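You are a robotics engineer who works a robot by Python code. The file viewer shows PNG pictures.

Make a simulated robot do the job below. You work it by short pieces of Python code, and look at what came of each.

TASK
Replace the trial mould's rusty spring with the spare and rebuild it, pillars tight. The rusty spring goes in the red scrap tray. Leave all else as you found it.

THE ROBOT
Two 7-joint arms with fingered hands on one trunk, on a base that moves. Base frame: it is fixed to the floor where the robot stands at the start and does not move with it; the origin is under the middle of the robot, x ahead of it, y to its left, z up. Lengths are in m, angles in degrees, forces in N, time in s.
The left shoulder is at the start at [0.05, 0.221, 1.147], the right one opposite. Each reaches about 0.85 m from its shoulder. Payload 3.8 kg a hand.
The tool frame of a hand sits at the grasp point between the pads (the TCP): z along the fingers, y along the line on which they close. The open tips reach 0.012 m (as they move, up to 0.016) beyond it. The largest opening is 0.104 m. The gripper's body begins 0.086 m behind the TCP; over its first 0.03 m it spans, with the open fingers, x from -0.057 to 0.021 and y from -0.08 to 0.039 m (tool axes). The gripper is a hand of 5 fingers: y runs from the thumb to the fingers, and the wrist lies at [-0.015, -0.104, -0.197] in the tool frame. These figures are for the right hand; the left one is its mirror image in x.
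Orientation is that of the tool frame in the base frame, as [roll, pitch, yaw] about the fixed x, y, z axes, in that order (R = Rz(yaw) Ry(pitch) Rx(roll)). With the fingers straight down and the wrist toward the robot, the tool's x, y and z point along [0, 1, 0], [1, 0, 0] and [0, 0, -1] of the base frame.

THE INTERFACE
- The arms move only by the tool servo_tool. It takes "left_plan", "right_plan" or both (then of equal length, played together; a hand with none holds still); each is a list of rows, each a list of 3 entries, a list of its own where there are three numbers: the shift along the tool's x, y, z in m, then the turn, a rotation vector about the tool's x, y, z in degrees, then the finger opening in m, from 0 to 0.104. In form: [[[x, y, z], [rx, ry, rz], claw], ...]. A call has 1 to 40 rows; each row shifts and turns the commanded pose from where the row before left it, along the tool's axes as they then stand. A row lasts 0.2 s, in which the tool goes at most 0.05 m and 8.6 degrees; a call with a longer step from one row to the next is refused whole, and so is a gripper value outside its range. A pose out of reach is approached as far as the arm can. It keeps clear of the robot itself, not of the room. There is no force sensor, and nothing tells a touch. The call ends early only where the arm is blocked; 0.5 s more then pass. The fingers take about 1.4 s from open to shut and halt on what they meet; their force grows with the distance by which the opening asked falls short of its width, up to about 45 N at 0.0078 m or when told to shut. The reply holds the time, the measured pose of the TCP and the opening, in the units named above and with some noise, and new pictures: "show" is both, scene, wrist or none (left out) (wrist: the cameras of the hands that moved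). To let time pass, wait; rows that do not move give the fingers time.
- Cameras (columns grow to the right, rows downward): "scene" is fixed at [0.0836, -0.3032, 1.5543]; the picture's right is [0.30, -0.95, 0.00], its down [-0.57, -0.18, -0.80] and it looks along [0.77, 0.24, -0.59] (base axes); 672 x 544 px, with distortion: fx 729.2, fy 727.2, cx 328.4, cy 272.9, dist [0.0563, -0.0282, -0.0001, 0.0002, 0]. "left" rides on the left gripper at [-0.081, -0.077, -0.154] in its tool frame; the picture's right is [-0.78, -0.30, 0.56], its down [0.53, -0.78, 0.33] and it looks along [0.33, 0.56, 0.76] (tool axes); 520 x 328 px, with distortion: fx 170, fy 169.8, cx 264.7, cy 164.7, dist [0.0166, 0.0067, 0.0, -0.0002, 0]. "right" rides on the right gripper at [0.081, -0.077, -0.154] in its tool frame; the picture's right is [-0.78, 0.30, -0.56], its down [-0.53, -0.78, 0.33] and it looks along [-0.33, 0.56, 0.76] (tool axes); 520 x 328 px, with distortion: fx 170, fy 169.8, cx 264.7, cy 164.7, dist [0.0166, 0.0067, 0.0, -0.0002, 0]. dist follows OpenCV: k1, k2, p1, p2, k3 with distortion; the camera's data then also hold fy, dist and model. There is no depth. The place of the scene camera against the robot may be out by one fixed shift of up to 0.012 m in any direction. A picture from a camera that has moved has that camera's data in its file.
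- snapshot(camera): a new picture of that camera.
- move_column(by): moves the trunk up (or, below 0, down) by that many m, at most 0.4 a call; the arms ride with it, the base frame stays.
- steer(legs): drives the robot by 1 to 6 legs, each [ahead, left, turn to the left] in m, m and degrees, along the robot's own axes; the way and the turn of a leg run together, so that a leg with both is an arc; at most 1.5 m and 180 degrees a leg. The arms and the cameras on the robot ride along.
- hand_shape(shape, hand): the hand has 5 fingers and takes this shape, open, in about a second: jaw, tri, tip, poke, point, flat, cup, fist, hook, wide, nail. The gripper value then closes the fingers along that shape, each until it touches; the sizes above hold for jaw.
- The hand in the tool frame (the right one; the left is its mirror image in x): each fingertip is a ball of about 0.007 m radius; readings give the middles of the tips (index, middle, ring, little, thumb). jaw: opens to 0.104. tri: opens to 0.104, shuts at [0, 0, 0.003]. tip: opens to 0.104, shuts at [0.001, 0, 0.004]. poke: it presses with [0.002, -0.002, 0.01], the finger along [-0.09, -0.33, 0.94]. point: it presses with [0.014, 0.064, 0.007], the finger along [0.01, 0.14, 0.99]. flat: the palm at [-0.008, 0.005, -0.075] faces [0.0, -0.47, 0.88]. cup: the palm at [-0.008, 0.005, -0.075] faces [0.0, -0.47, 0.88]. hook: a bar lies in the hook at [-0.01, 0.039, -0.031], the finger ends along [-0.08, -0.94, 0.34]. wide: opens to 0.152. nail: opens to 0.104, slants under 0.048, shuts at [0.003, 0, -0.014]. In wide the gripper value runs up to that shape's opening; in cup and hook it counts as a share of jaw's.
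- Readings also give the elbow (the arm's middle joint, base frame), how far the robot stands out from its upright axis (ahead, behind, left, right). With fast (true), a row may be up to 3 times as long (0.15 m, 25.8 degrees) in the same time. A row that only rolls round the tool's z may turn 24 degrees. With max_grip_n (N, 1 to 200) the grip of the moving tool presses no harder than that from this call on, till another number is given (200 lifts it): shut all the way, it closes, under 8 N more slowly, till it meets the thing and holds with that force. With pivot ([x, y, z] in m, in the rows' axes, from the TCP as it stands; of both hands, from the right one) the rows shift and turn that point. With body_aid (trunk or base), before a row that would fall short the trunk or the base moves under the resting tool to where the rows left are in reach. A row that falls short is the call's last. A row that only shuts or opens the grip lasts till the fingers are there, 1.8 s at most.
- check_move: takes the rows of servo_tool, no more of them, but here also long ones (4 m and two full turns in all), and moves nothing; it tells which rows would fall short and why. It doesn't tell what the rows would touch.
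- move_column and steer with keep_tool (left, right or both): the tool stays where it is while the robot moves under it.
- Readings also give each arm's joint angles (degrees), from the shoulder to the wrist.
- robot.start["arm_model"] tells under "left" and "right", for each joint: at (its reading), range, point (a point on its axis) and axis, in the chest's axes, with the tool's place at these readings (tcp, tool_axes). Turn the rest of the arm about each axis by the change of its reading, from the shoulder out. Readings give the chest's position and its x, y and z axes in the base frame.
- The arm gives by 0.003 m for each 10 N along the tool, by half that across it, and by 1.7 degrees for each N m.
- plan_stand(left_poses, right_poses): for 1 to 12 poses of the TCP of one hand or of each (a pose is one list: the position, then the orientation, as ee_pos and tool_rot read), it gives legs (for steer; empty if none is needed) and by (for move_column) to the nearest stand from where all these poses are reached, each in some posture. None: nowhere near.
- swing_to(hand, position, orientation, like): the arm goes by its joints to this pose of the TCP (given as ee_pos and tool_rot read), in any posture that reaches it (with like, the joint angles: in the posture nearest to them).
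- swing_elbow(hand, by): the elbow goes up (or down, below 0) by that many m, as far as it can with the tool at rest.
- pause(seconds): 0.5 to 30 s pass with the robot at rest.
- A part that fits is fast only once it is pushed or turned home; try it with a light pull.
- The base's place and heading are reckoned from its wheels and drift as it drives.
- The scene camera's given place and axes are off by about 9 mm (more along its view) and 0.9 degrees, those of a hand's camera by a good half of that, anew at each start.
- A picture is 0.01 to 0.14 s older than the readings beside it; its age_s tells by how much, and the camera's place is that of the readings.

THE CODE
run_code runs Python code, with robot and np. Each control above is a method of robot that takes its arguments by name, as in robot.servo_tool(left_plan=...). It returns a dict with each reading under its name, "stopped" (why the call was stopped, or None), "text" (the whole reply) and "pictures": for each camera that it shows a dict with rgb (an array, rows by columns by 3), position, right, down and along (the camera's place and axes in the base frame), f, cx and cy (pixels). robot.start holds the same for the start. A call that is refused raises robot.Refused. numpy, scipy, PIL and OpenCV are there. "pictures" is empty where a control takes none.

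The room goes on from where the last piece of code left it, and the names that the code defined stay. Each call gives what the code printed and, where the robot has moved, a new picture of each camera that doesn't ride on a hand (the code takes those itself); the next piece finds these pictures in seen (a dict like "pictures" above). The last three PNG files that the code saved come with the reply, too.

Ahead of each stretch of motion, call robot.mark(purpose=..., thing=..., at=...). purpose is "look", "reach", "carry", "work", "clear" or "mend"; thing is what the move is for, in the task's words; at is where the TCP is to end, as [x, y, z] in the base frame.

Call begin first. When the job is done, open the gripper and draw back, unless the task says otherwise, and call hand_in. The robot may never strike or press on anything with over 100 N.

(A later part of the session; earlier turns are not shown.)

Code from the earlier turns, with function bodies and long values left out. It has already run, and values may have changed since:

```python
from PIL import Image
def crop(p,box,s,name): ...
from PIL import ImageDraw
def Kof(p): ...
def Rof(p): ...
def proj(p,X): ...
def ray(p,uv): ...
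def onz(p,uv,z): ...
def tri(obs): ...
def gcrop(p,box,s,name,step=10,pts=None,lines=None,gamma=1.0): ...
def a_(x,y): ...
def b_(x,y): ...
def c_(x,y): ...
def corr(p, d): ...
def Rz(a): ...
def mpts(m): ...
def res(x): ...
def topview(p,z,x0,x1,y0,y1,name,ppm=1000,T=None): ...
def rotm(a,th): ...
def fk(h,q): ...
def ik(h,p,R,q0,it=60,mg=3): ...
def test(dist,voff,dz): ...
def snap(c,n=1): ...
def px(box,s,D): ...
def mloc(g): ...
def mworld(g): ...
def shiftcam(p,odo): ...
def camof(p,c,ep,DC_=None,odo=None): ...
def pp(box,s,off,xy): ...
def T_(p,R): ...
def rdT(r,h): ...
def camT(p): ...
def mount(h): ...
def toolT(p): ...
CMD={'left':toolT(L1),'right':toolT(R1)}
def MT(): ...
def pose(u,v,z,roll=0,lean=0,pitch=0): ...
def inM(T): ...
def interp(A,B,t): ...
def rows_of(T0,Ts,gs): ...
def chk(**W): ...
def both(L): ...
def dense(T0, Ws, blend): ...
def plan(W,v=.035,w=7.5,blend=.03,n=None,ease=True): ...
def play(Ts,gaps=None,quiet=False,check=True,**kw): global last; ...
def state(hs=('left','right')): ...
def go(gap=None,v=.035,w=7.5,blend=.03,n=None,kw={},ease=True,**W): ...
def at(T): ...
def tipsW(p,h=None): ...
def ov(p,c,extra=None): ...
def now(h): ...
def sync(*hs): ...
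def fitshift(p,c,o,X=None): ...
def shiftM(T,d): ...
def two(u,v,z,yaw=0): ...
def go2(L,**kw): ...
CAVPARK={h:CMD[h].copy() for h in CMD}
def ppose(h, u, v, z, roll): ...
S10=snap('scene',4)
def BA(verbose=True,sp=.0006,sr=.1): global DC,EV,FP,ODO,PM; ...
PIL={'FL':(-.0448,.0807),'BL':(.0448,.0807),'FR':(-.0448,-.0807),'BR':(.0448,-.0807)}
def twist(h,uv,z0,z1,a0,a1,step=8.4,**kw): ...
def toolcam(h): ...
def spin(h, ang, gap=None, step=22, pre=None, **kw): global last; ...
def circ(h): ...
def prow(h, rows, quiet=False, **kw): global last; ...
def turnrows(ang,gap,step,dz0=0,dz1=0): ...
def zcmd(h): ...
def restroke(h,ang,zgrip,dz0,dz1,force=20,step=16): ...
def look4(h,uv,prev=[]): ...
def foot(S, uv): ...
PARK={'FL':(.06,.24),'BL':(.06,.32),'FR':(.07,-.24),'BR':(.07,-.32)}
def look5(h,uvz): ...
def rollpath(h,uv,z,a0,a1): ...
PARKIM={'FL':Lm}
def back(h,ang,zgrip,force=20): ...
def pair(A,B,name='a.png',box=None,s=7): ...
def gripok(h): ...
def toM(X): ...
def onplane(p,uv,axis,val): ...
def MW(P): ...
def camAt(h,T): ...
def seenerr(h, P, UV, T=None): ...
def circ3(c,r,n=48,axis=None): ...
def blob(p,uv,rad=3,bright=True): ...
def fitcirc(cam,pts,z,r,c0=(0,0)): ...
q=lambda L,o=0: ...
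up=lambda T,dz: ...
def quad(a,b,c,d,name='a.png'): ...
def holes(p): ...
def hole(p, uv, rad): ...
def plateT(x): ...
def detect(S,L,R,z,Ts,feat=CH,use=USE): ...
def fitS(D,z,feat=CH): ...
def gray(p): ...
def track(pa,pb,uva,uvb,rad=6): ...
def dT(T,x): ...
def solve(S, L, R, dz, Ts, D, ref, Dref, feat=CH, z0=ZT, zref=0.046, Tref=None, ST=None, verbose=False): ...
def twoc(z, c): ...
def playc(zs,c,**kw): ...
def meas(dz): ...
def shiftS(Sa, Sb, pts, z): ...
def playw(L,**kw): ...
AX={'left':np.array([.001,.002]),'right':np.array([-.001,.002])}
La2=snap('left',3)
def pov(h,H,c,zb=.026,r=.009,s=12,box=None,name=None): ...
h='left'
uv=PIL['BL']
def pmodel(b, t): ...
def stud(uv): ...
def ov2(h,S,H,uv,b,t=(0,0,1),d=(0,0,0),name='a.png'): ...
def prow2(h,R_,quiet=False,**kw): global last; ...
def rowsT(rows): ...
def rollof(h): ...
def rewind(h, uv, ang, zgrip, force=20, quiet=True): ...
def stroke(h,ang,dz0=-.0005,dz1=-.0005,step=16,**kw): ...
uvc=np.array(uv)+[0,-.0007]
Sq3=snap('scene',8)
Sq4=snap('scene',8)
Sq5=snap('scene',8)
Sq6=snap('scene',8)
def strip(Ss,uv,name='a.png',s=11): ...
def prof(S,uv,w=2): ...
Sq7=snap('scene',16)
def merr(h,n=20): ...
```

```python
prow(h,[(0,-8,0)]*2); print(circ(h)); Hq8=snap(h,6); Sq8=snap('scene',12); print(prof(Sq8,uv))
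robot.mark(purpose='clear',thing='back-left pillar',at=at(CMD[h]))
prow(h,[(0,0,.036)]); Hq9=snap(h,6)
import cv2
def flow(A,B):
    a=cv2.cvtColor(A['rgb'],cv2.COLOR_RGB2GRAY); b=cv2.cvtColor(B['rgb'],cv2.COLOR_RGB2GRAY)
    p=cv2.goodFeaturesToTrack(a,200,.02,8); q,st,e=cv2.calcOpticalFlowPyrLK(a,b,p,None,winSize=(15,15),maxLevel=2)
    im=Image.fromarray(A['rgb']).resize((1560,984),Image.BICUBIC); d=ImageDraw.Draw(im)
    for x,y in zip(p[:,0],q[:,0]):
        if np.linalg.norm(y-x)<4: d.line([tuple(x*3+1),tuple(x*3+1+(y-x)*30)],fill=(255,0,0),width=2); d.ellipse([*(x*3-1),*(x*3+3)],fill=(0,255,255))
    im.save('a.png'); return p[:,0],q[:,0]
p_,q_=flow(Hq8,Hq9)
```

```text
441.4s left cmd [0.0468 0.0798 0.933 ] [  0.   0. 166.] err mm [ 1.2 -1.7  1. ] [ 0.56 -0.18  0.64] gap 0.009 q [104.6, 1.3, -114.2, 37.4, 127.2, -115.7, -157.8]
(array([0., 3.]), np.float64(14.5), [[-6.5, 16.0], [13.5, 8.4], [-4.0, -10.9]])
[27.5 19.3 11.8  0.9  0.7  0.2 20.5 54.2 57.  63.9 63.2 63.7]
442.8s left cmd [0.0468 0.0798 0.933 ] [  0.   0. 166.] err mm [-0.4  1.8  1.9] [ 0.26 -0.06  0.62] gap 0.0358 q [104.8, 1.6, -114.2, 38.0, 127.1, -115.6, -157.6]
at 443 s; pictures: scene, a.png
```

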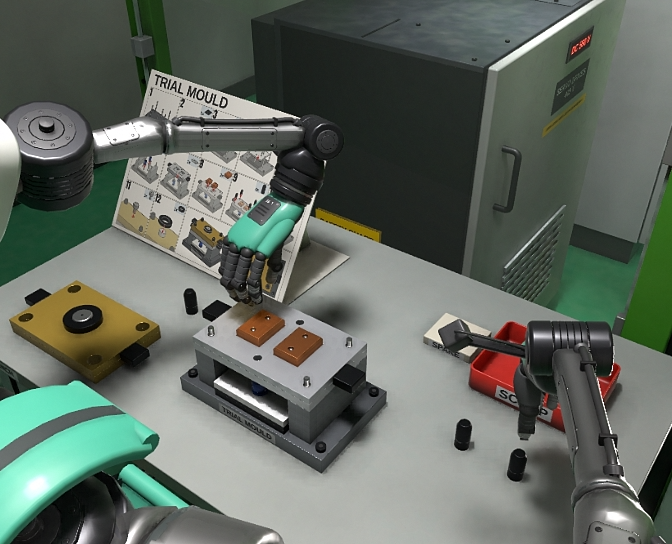

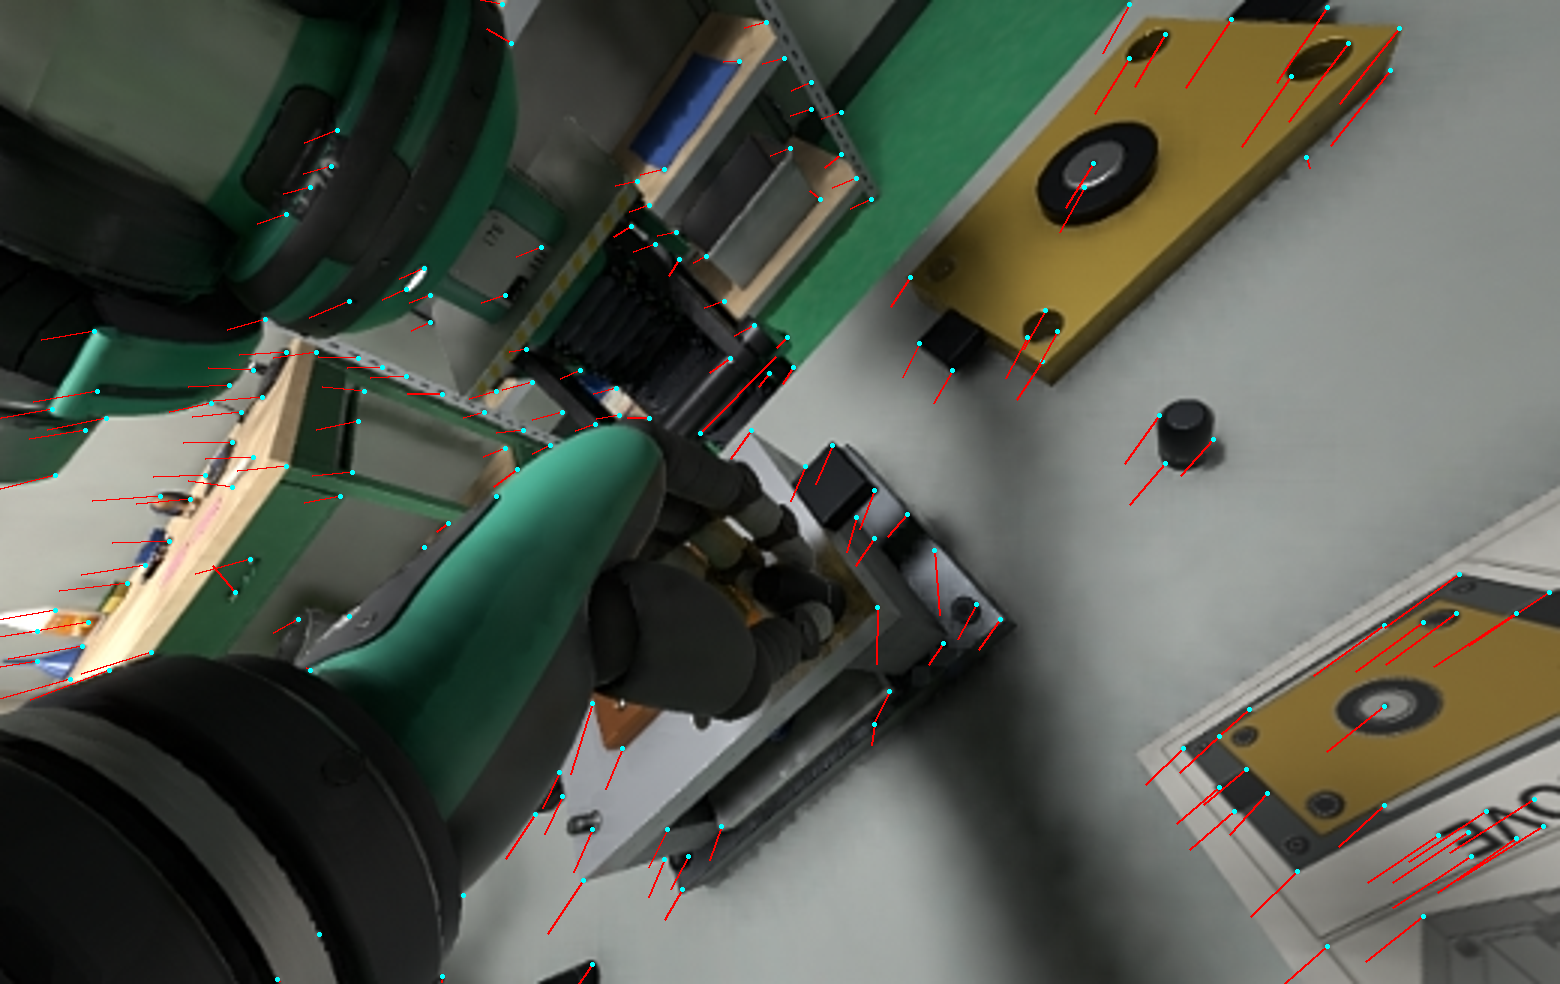

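```python
AX['left']=np.array([.001,.002]); pk=np.array(PARK['FL'])+[.0015,-.001]
T1=ppose(h,*pk,.8275,-20)
W=[ppose(h,*uvc,.955,-170),ppose(h,*uvc,.985,-125),ppose(h,.05,.16,.985,-75),ppose(h,*pk,.94,-30),ppose(h,*pk,.88,-20),T1]
robot.mark(purpose='reach',thing='front-left pillar',at=at(T1))
go(left=W,v=.035,w=8.2,blend=.02)
La=snap('left',4); pair(PARKIM['FL'],La,'b.png')
Sr=snap('scene',16); strip([S10,Sr],uv,s=14); print(prof(S10,uv)); print(prof(Sr,uv))
```

```text
448.2s left cmd [0.0593 0.2387 0.8275] [  0.   0. -20.] err mm [-0.3  1.8  0.2] [0.13 0.03 0.54] gap 0.036 q [108.6, 63.7, -122.6, 106.8, 62.3, -34.4, 40.5]
[np.float32(304.05), np.float32(304.11)]
[ 11.8  11.6  10.6  10.6   7.7   1.1  63.  108.4 109.4 112.1 110.4 109.6]
[ 19.4  19.8  20.   20.3  16.5   4.6  78.5 164.  160.1 162.2 161.7 160. ]
at 448 s; pictures: scene, b.png, a.png
```

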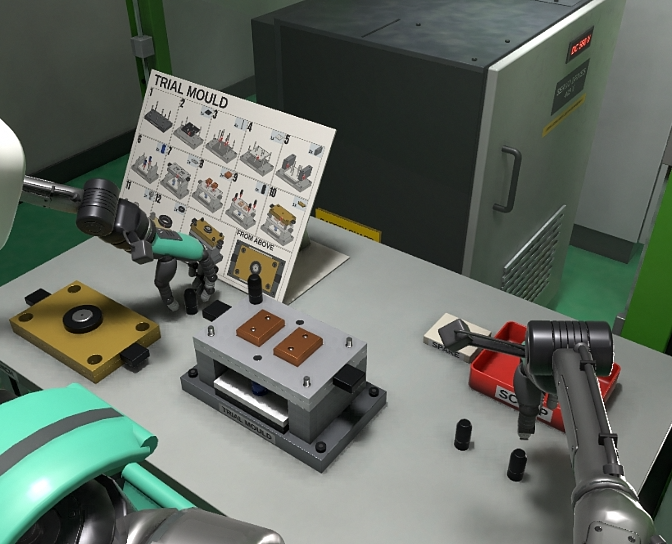

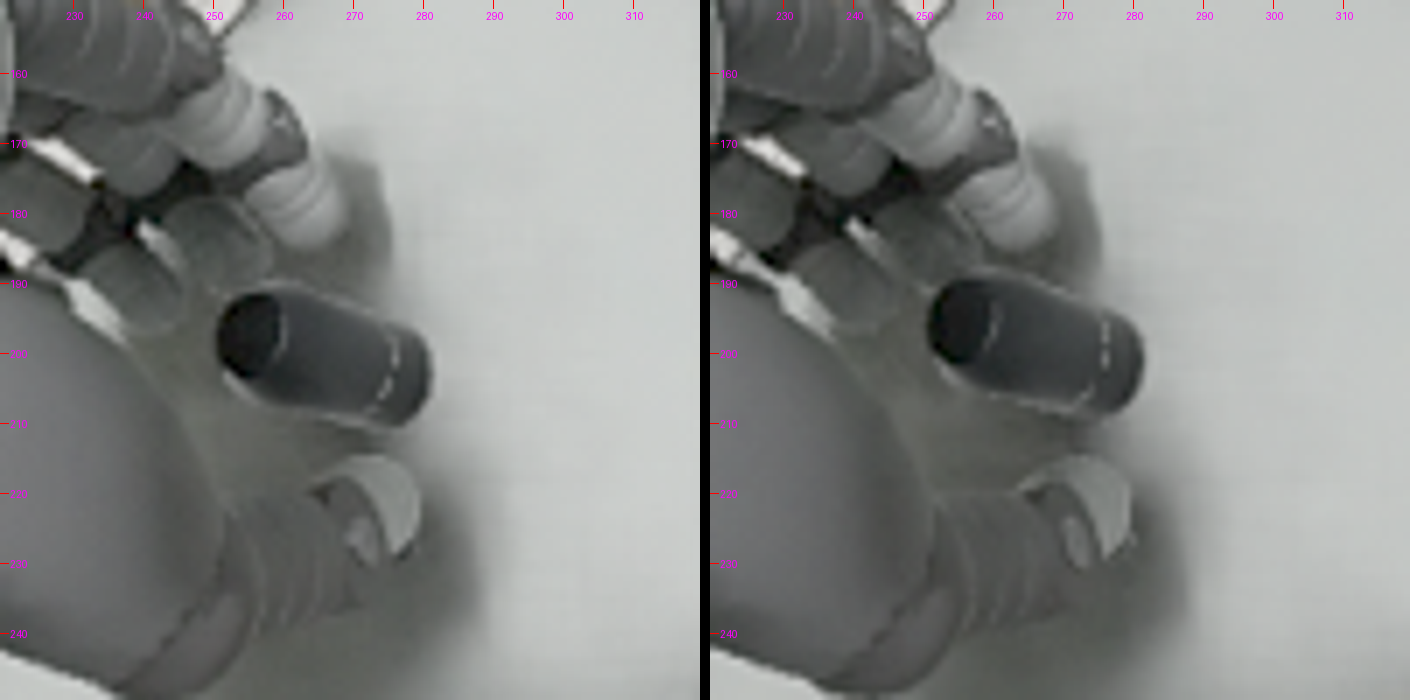

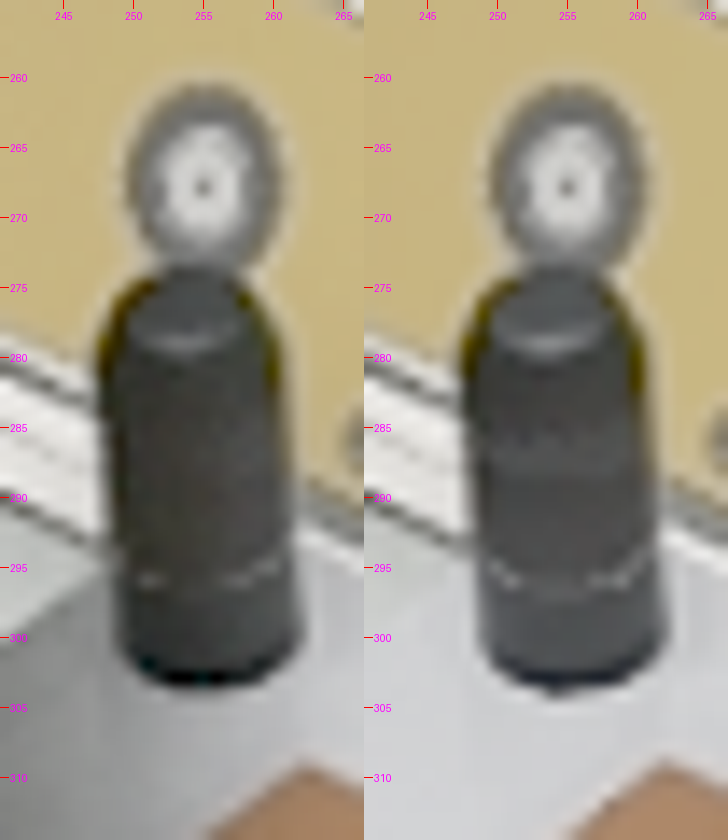

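```python
def edgepts(H,c,angs,r0=3,r1=12):
    from scipy.ndimage import map_coordinates
    g=H['f32'].mean(2); out=[]
    for a in np.radians(angs):
        r=np.arange(r0,r1,.1); x=c[0]+r*np.cos(a); y=c[1]+r*np.sin(a); v=map_coordinates(g,[y,x],order=1)
        i=np.argmax(np.convolve(np.gradient(v),np.ones(7),'same')); out.append((x[i],y[i]))
    return np.array(out)
def pfit(h,H,zb=.026,angs=None):
    tc=toolcam(h); c=proj(tc,[[0,.002,zb]])[0]
    angs=angs if angs is not None else (np.arange(-70,91,10) if h=='left' else 180-np.arange(-70,91,10))
    e=edgepts(H,c,angs); return fitcirc(tc,e,zb,.009),e
for H_ in (La,PARKIM['FL'],PARKIM['BL']): print(pfit('left',H_,.0265)[0])
print(pfit('left',La2,.027,np.arange(-70,60,10))[0])
```

```text
(array([-0.83,  2.12]), array([ 0.2,  0.2,  0.3, -0. ,  0.2, -0.4, -0.3, -0.3, -0.1,  0.2, -0.1,  0.3,  0.2,  0.1,  0.5,  0. , -0.3]))
(array([0.33, 0.26]), array([-0.2,  0.2,  0.2,  0.1, -0.1, -0.3,  0.1,  0.1,  0. , -0.1,  0.2,  0.1, -0.1, -0. , -0.1,  0.3, -0.1]))
(array([-0.02,  0.85]), array([ 0.3,  0.4,  0. ,  0.3, -0.1,  0.2, -0. , -0.2, -0.2, -0.1, -0.2, -0.3,  0. ,  0.1,  0.4,  0.2,  0.6]))
(array([-2.39,  0.81]), array([ 0.4,  0.3,  0.3, -0.5, -0.2, -0.5,  0.1,  0.2,  0.2, -0.3,  0.3, -0.1,  0.4]))
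at 448 s; pictures: none, as the robot has not moved
```

```python
T=CMD[h]@T_([-.0012,.0015,0],np.eye(3))
play({h:[T,T]},{h:[.036,0]},max_grip_n=20)
print(circ(h)); La2=snap('left',4); f=pfit('left',La2,.0265,np.arange(-70,60,10))[0]; print(f)
c_,r_,t_=circ(h)
if r_<13 or r_>16.5: raise RuntimeError('grip?')
AX['left']=(np.array(c_)+f[0]+[1.2,1.5])/2000; print(AX)
uv=PIL['FL']; T1=ppose(h,uv[0],uv[1]-.001,.952,82)
W=[up(CMD[h],.06),ppose(h,.05,.225,.965,0),ppose(h,.0,.15,.985,45),ppose(h,uv[0],uv[1]-.001,.98,82),T1]
robot.mark(purpose='carry',thing='front-left pillar',at=at(T1))
go(left=W,v=.03,blend=.025)
print(circ(h))
Sp=snap('scene',8); Hp=snap('left',8); ov2(h,Sp,Hp,uv,(*uv,.9265),d=(0,.001,0))
```

```text
449.7s left cmd [0.0603 0.2371 0.8275] [  0.   0. -20.] err mm [-1.   3.5 -0.5] [ 0.2  -0.02  0.49] gap 0.013 q [108.4, 63.3, -122.5, 106.6, 62.2, -34.5, 40.7]
(array([1.8, 1.1]), np.float64(15.0), [[-5.9, 14.0], [10.1, 13.6], [-0.3, -13.7]])
(array([0.76, 0.45]), array([-0. ,  0.4,  0. , -0.3, -0. , -0.3, -0.5,  0.5,  0.5,  0.2, -0.3, -0.2,  0.1]))
{'left': array([0.0019, 0.0015]), 'right': array([-0.001,  0.002])}
453.8s left cmd [-0.0432  0.0779  0.952 ] [ 0.  0. 82.] err mm [ 1.5 -0.7 -0.1] [-0.1   0.12  0.58] gap 0.0107 q [125.4, 14.3, -117.7, 102.0, 101.3, -101.3, 160.9]
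(array([1.5, 1.9]), np.float64(14.6), [[-7.4, 13.4], [9.6, 14.0], [-1.5, -12.4]])
at 454 s; pictures: scene, a.png
```

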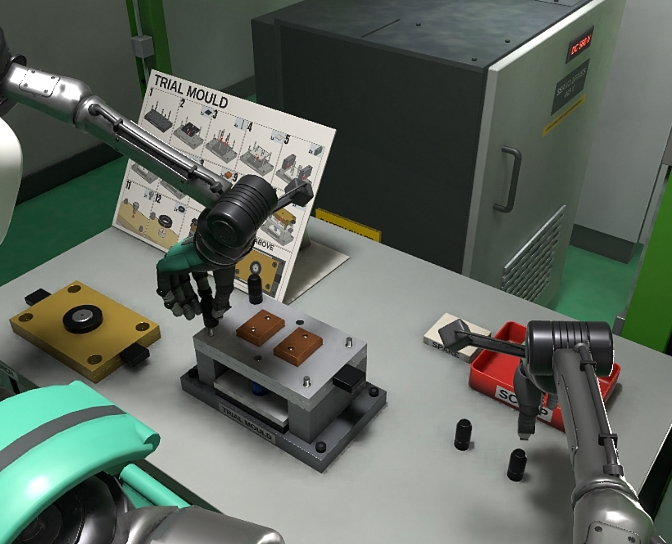

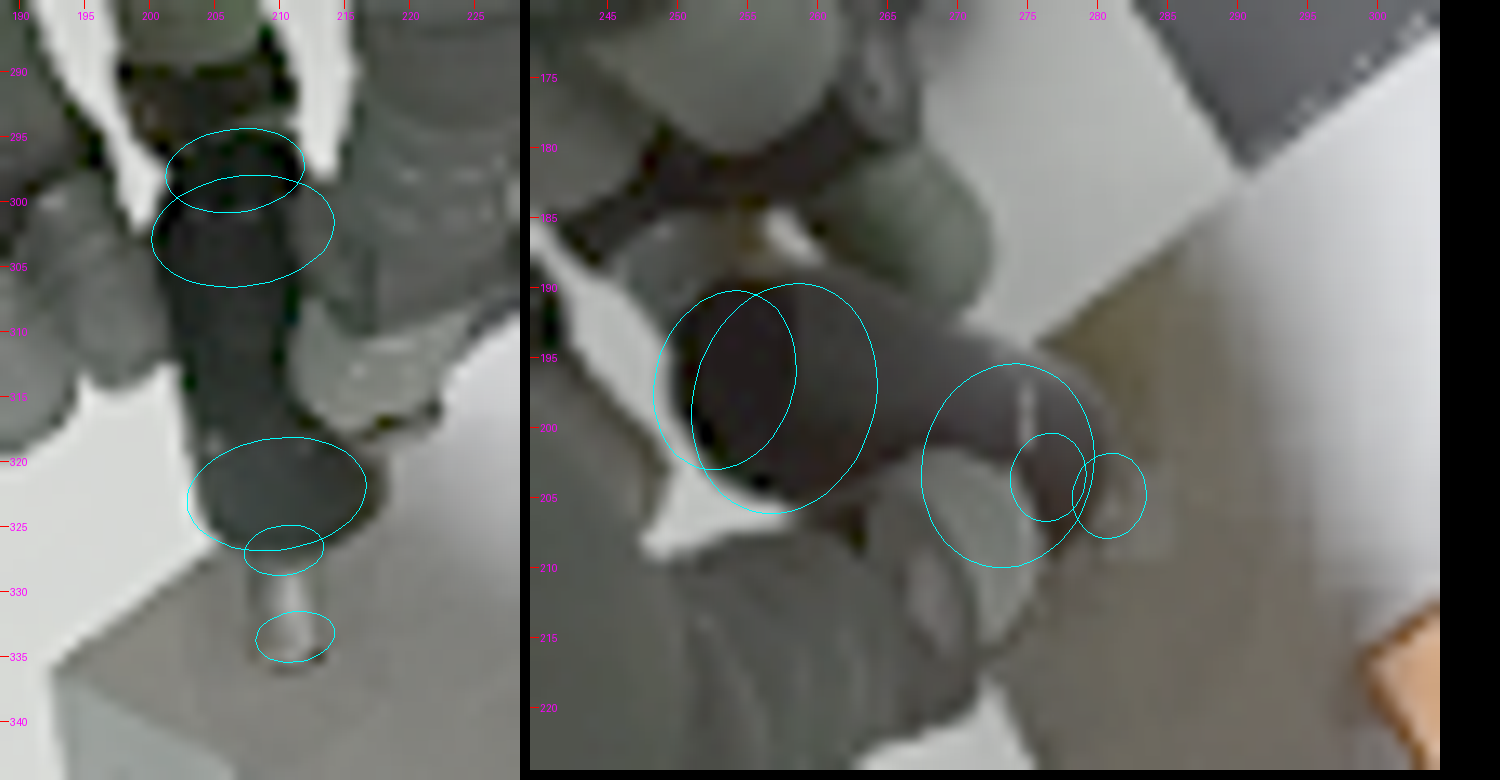

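```python
uvc=np.array(uv)+[-.0006,0]
play({h:[ppose(h,*uvc,z,82) for z in (.949,.946,.9435,.941)]})
print(circ(h))
Sp=snap('scene',8); Hp=snap('left',8); ov2(h,Sp,Hp,uv,(*uv,.9150),d=(0,.001,0)); print(foot(Sp,uv),foot(S10,uv))
```

```text
454.9s left cmd [-0.0438  0.0789  0.941 ] [ 0.  0. 82.] err mm [-0.2  0.1  0.2] [-0.12  0.17  0.46] gap 0.0108 q [124.5, 14.4, -118.3, 102.4, 100.5, -100.5, 161.5]
(array([1.7, 1.9]), np.float64(14.4), [[-7.2, 13.3], [9.6, 14.0], [-1.1, -12.2]])
333.11 338.3
at 455 s; pictures: scene, a.png
```

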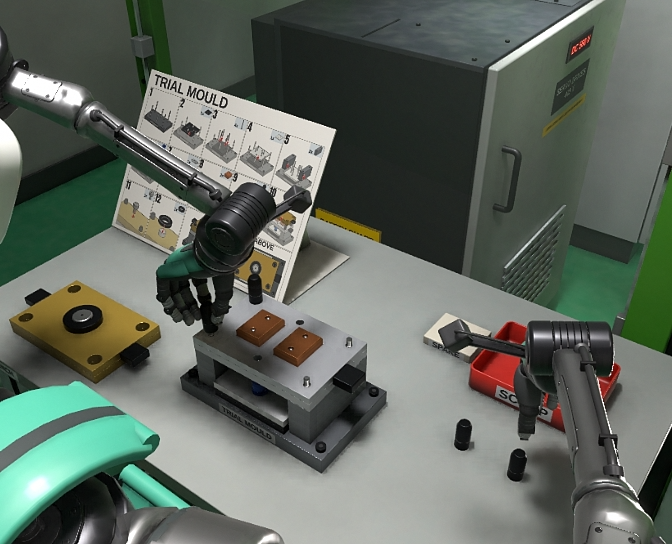

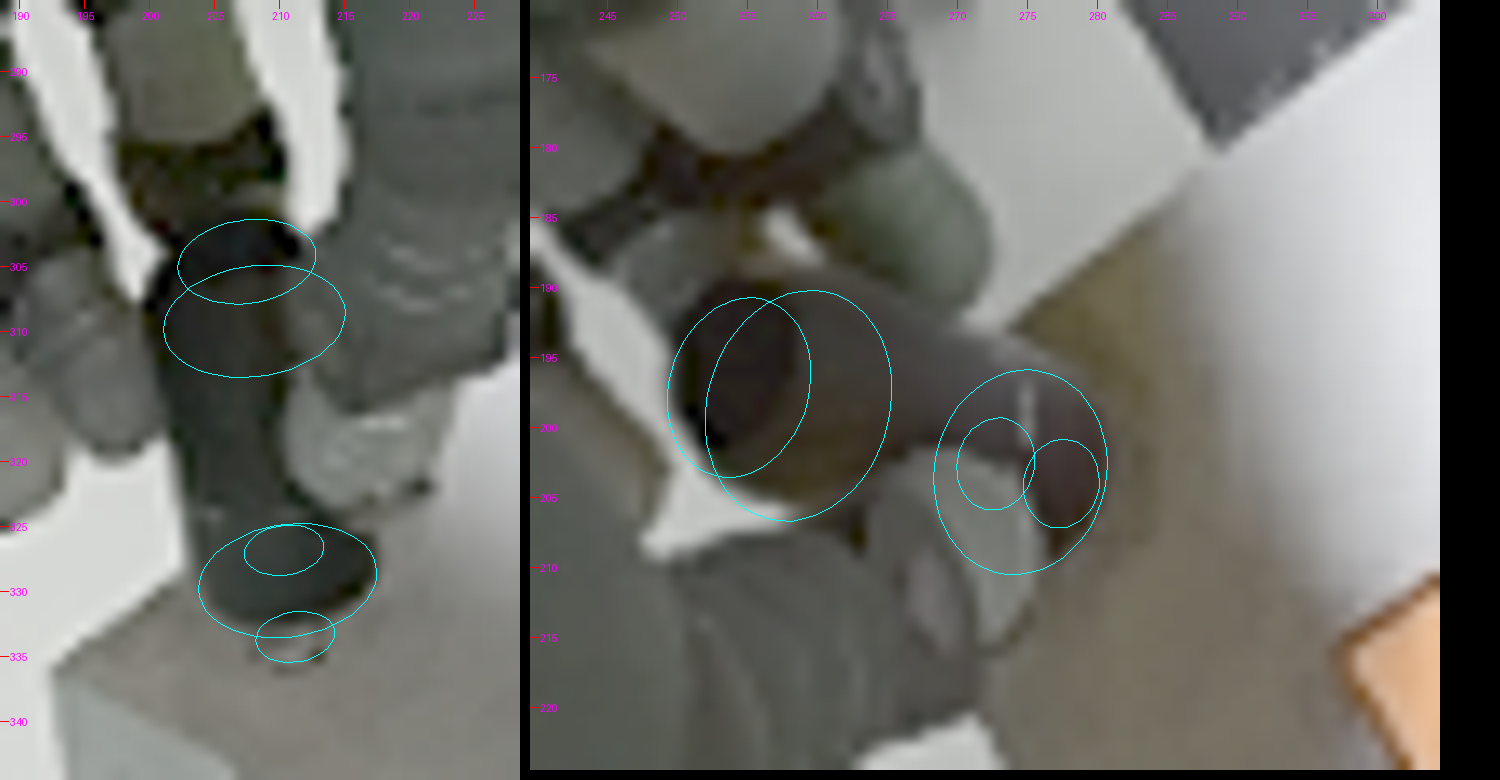

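```python
robot.mark(purpose='work',thing='front-left pillar',at=at(ppose(h,*uvc,.935,-213)))
prow(h,[(-.0028,0,0),(-.002,0,0)]+turnrows(-295,0,16,0,-.001),max_grip_n=20)
print(circ(h))
Sp=snap('scene',8); Hp=snap('left',8); ov2(h,Sp,Hp,uv,(*uv,.9115)); print(foot(Sp,uv),foot(S10,uv))
```

```text
459.8s left cmd [-0.0431  0.0814  0.9352] [  0.   0. 147.] err mm [ 1.5 -0.1  1.8] [ 0.28 -0.13  0.43] gap 0.0106 q [108.7, 17.1, -106.5, 79.4, 120.5, -111.8, -150.6]
(array([3. , 1.3]), np.float64(14.3), [[-6.4, 12.1], [10.7, 13.4], [-0.7, -12.5]])
335.92 338.3
at 460 s; pictures: scene, a.png
```

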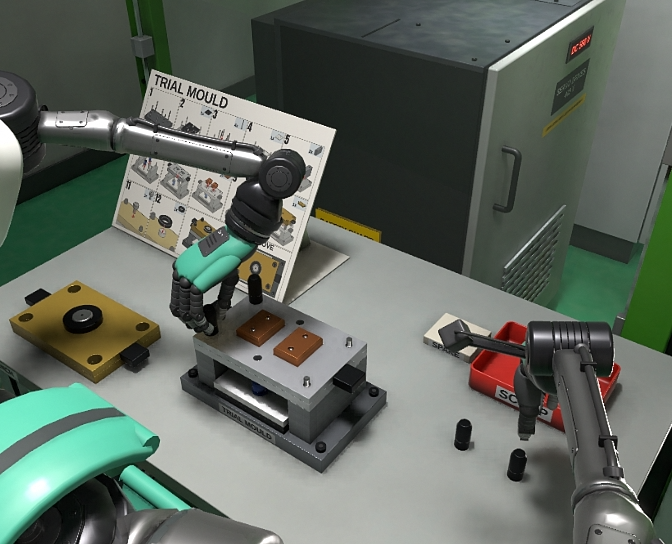

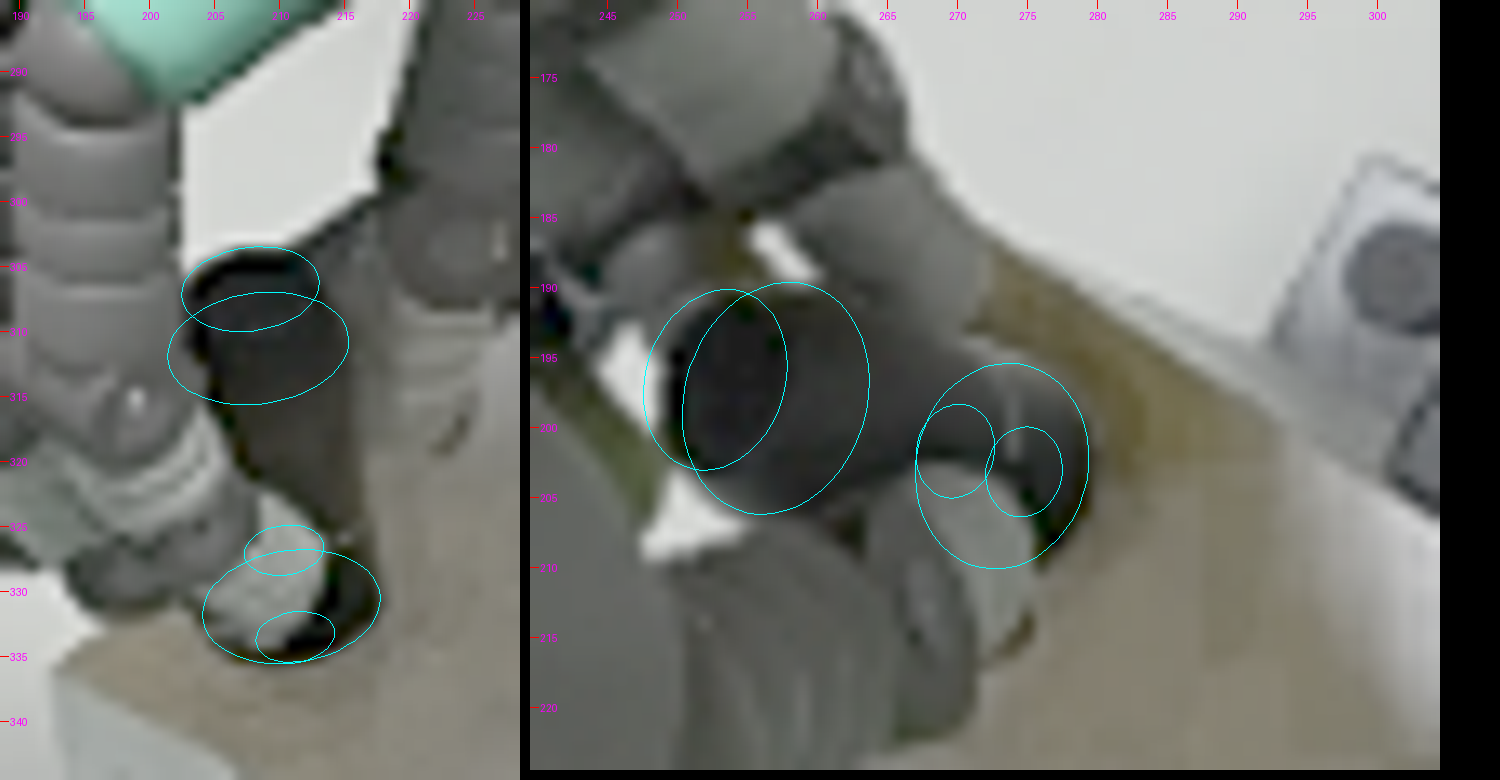

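```python
AX['left']=np.array([.0005,.002]); uvc=np.array(uv)+[-.0005,-.0003]; SS=[S10]
for zg,F in [(.9365,20),(.9355,20),(.9345,20),(.9335,24)]:
    rewind(h,uvc,295,zg,force=F); SS.append(snap('scene',8)); c_,r_,t_=circ(h)
    if r_<13 or r_>16.5 or abs(c_[0])>5: raise RuntimeError('grip?')
    stroke(h,-295,dz0=-.0004,dz1=-.0004)
SS.append(snap('scene',8)); strip(SS,uv,s=10)
```

```text
grip (array([0. , 1.9]), np.float64(14.8), [[-6.0, 15.5], [11.0, 11.9], [-0.2, -12.9]])
470.8s left cmd [-0.0434  0.0797  0.9357] [  0.   0. 147.] err mm [ 2.4 -0.2  0.9] [0.06 0.03 0.29] gap 0.0118 q [110.2, 16.7, -107.9, 79.9, 121.6, -110.8, -150.6]
  end  (array([0.1, 2.2]), np.float64(14.6), [[-6.0, 15.5], [11.0, 11.9], [-1.4, -12.3]])
  grip (array([0.3, 2.1]), np.float64(15.5), [[-7.2, 15.6], [11.5, 12.7], [0.3, -13.4]])
482.1s left cmd [-0.0434  0.0797  0.9347] [  0.   0. 147.] err mm [ 1.8  0.9 -0.1] [0.08 0.13 0.5 ] gap 0.012 q [107.6, 17.2, -105.5, 79.5, 119.4, -111.9, -149.9]
  end  (array([1.2, 2.3]), np.float64(14.6), [[-7.2, 14.3], [11.5, 12.7], [1.0, -12.3]])
  grip (array([1.2, 0.8]), np.float64(14.7), [[-6.3, 13.4], [11.2, 11.6], [0.0, -13.8]])
492.7s left cmd [-0.0434  0.0797  0.9337] [  0.   0. 147.] err mm [0.4 0.5 0.3] [ 0.22 -0.1   0.1 ] gap 0.0079 q [106.8, 17.1, -105.0, 79.3, 118.7, -112.2, -150.1]
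  end  (array([0.7, 1.4]), np.float64(14.7), [[-7.2, 13.7], [11.2, 11.6], [0.2, -13.3]])
  grip (array([0.9, 1.6]), np.float64(15.0), [[-6.9, 14.4], [11.6, 12.1], [0.2, -13.3]])
504.5s left cmd [-0.0434  0.0797  0.9327] [  0.   0. 147.] err mm [-0.8 -1.6  1.2] [ 0.33 -0.22  0.53] gap 0.0085 q [109.4, 16.6, -108.0, 79.5, 121.5, -110.5, -150.6]
  end  (array([0., 2.]), np.float64(14.2), [[-6.9, 14.4], [11.3, 10.6], [-1.8, -12.0]])
[np.float32(338.3), np.float32(335.96), np.float32(336.87), np.float32(337.43), np.float32(337.81), np.float32(325.91)]
at 504 s; pictures: scene, a.png
```

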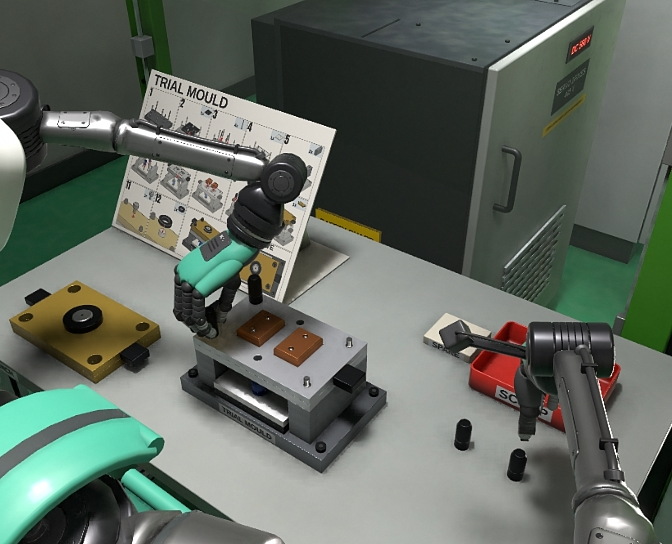

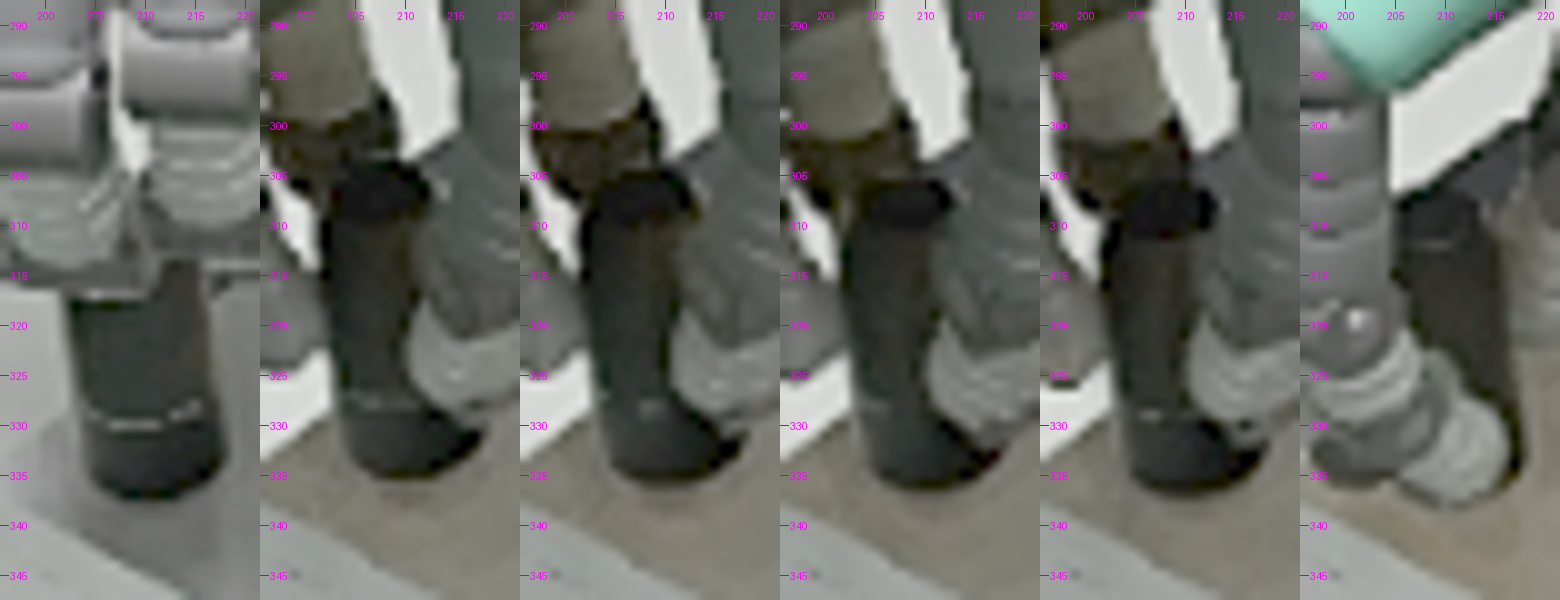

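```python
rewind(h,uvc,115,.9330,force=28)
prow(h,[(0,-8,0)]*13); print(circ(h))
Sp,Hp=look4(h,uv)
print({k:np.round(inM(v),4) for k,v in CAVPARK.items()})
```

```text
grip (array([1.1, 2.5]), np.float64(14.6), [[-5.2, 15.7], [11.5, 12.8], [-0.7, -12.0]])
512.5s left cmd [-0.0433  0.0801  0.933 ] [  0.   0. 158.] err mm [ 0.9 -1.8  1. ] [ 0.48 -0.26  0.93] gap 0.0099 q [108.1, 18.3, -107.1, 77.9, 125.1, -108.3, -142.2]
(array([-0.5,  3. ]), np.float64(14.3), [[-3.9, 16.9], [13.4, 6.3], [-9.8, -7.9]])
{'left': array([-0.0785,  0.4454,  0.8204,  0.    ,  0.    , -0.0549]), 'right': array([-0.0781,  0.2167,  0.8201,  0.    ,  0.    , -0.0549])}
at 512 s; pictures: scene, a.png
```

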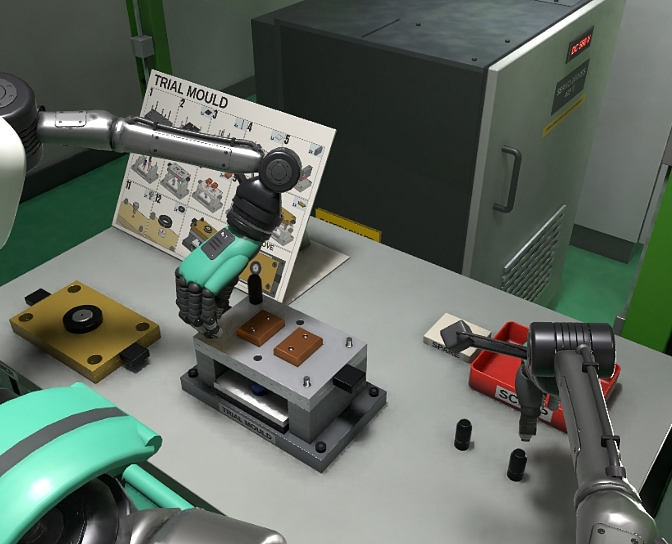

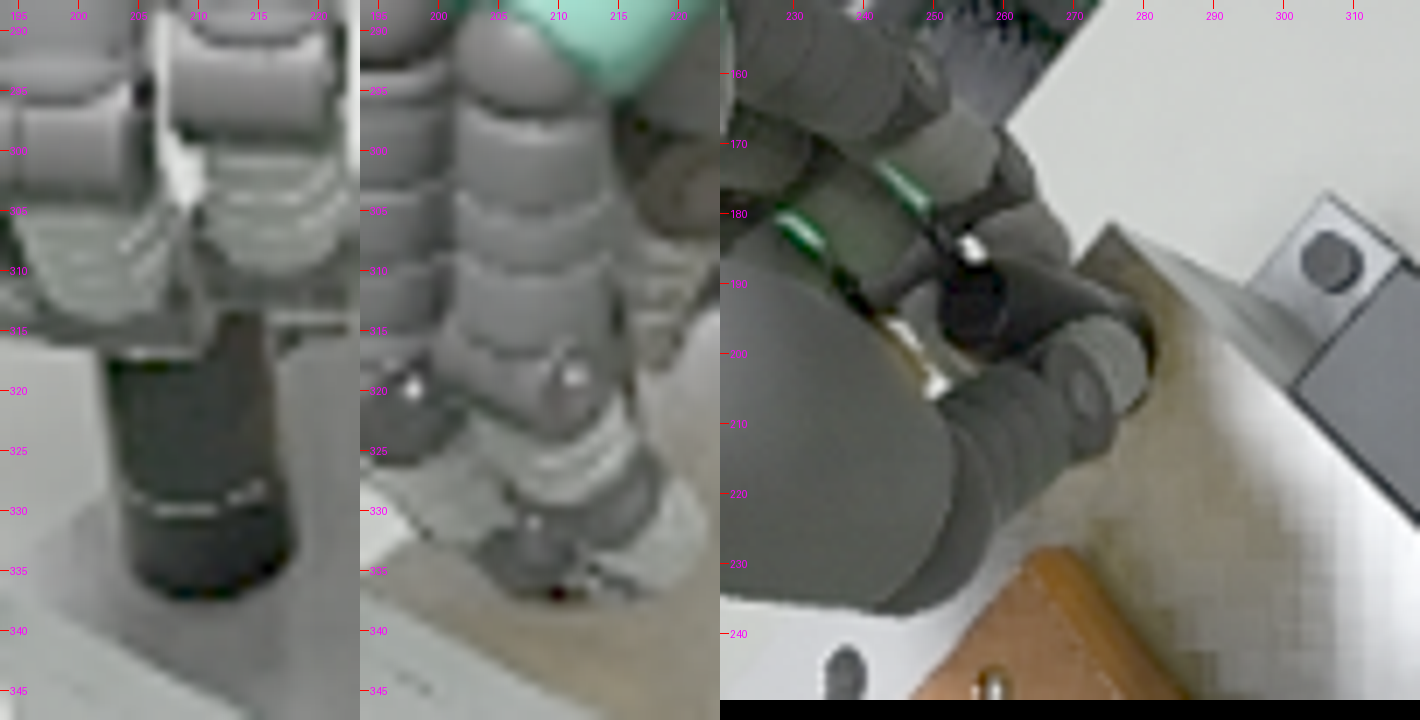

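```python
WAITL=up(CAVPARK['left'],.11)
robot.mark(purpose='clear',thing='front-left pillar',at=at(WAITL))
prow('left',[(0,0,.036)],quiet=True)
W=[ppose(h,*uvc,.955,-185),ppose(h,*uvc,.99,-150),pose(-.06,.2,1.0,-90),pose(-.075,.35,.98,-30),WAITL]
PL=plan({'left':W},v=.035,w=8.2,blend=.025); n=len(PL['left']); print(n)
play(PL,{'left':[.036]*6+[.05]*(n-6)})
h='right'; AX[h]=np.array([-.001,.002]); T1=ppose(h,*PARK['BR'],.8275,20)
robot.mark(purpose='reach',thing='back-right pillar',at=at(T1))
go(right=T1,v=.025)
Ra=snap('right',4); pair(PARKIM['BR'],Ra,'b.png')
for H_ in (Ra,PARKIM['BR']): print(pfit('right',H_,.0265)[0])
Sr=snap('scene',16); strip([S10,Sr],PIL['FL'],s=14); print(prof(S10,PIL['FL'])); print(prof(Sr,PIL['FL']))
```

```text
26
520.1s left cmd [-0.0785  0.4454  0.9304] [ 0.   0.  -0.1] err mm [-6.1  0.2  1. ] [0.02 0.1  0.33] gap 0.048 q [127.4, 115.8, -115.5, 125.1, 72.2, -62.1, 13.9]
521.6s right cmd [ 0.0678 -0.3197  0.8275] [ 0.  0. 20.] err mm [0.2 1.7 0.2] [ 0.04  0.02 -0.21] gap 0.0365 q [101.0, 69.3, -113.7, 97.4, 79.8, -32.6, 13.3]
(array([-1.42,  0.63]), array([ 0.2,  0.3,  0.2, -0.1,  0.3,  0. , -0.2, -0.6, -0.3, -0.3,  0.2,  0.2,  0.2, -0.1,  0.4, -0.1,  0.2]))
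(array([0.13, 2.06]), array([ 0.5,  0.3,  0.1, -0.2, -0.2,  0.1,  0.2,  0.1,  0.2, -0.4, -0.2, -0.3, -0. , -0.1,  0.2,  0. ,  0.9]))
[np.float32(338.3), np.float32(337.88)]
[ 4.4  6.1  5.1  4.9  4.1  3.   0.7 21.2 32.7 39.8 40.7 39.3]
[ 18.   20.1  20.7  21.1  21.5  17.7   8.1 108.  165.1 165.4 168.9 168.6]
at 522 s; pictures: scene, b.png, a.png
```

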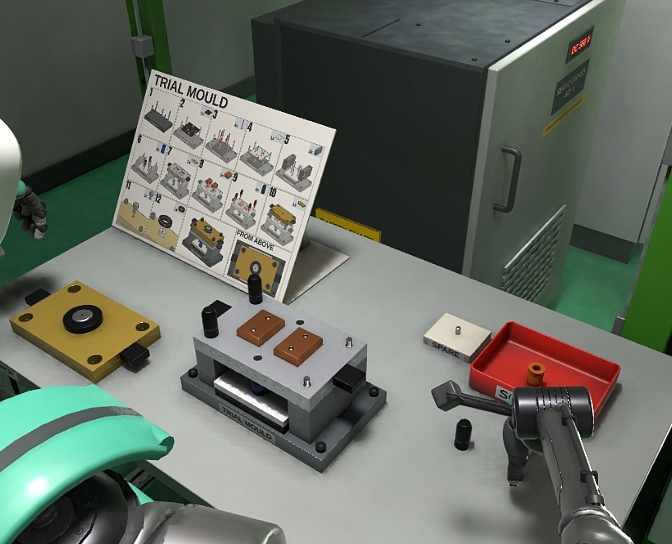

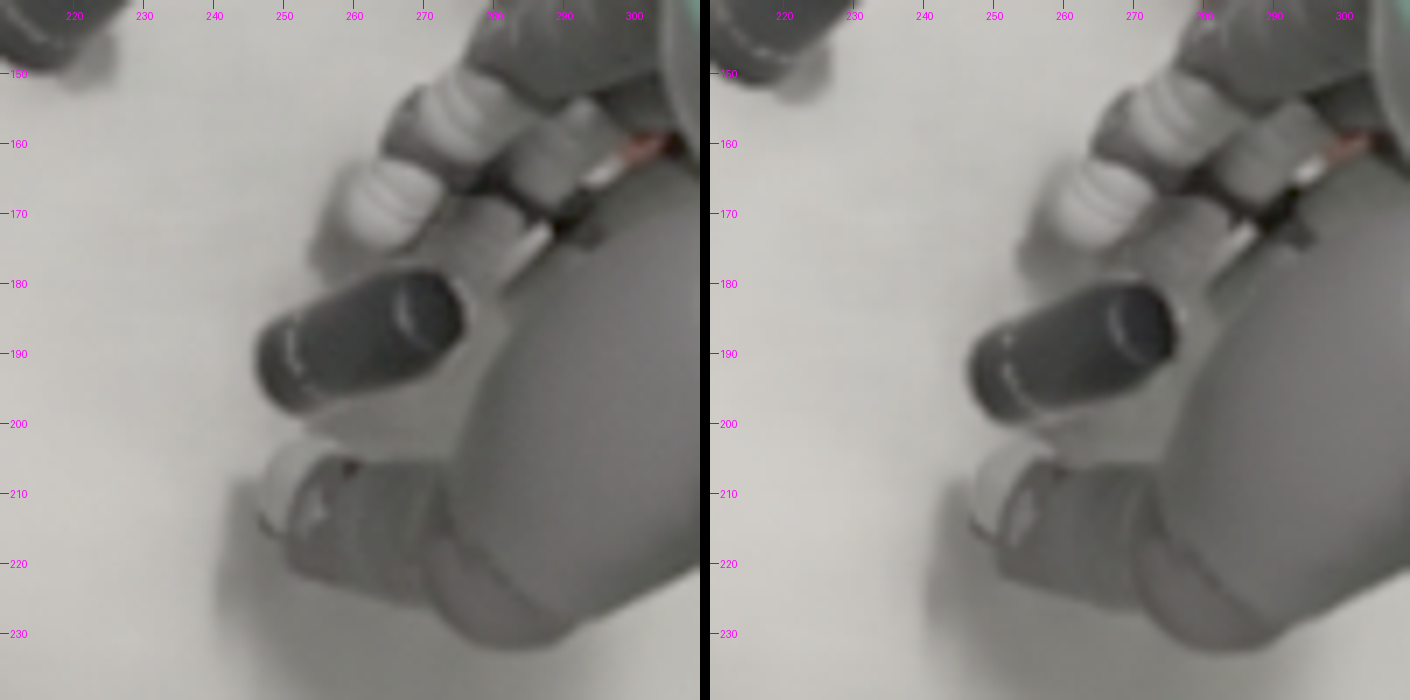

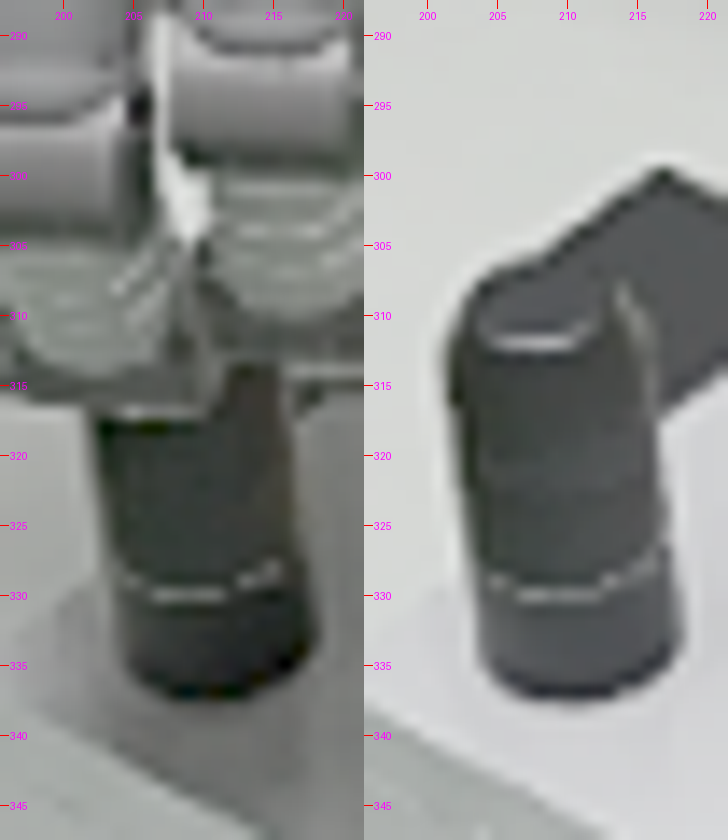

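```python
T=CMD[h]@T_([0,-.001,0],np.eye(3))
play({h:[T,T]},{h:[.036,0]},max_grip_n=20)
print(circ(h)); Ra2=snap('right',4); f=pfit('right',Ra2,.0265,180-np.arange(-70,50,10))[0]; print(f)
c_,r_,t_=circ(h)
if r_<13 or r_>16.5: raise RuntimeError('grip?')
AX['right']=(np.array(c_)+f[0])/2000; print(AX)
uv=PIL['BR']; T1=ppose(h,*uv,.952,193)
W=[up(CMD[h],.06),ppose(h,.07,-.29,.975,50),ppose(h,.055,-.18,.99,120),ppose(h,*uv,.985,185),T1]
robot.mark(purpose='carry',thing='back-right pillar',at=at(T1))
go(right=W,v=.03,w=8.2,blend=.025)
print(circ(h))
Sp=snap('scene',8); Hp=snap('right',8); ov2(h,Sp,Hp,uv,(*uv,.9265))
```

```text
523.2s right cmd [ 0.0668 -0.3201  0.8275] [ 0.  0. 20.] err mm [-0.6  0.7  0.1] [-0.06 -0.02 -0.16] gap 0.0151 q [101.0, 69.5, -113.7, 97.5, 79.8, -32.7, 13.2]
(array([-3.2,  0.6]), np.float64(15.1), [[5.7, 12.8], [-11.1, 13.5], [0.0, -14.1]])
(array([-0.87, -1.22]), array([-0. ,  0.2,  0.1,  0. , -0. , -0.3,  0.2,  0. , -0.1, -0.2,  0.1,  0.3]))
{'left': array([0.0005, 0.002 ]), 'right': array([-0.002 , -0.0003])}
528.7s right cmd [ 0.045  -0.0828  0.952 ] [   0.    0. -167.] err mm [-1.1  1.9  1. ] [-0.01 -0.    0.01] gap 0.0097 q [110.8, 0.1, -123.1, 39.8, 136.5, -114.9, -159.1]
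(array([-3.3,  0.8]), np.float64(14.2), [[5.6, 11.8], [-11.3, 12.5], [1.7, -12.5]])
at 529 s; pictures: scene, a.png
```

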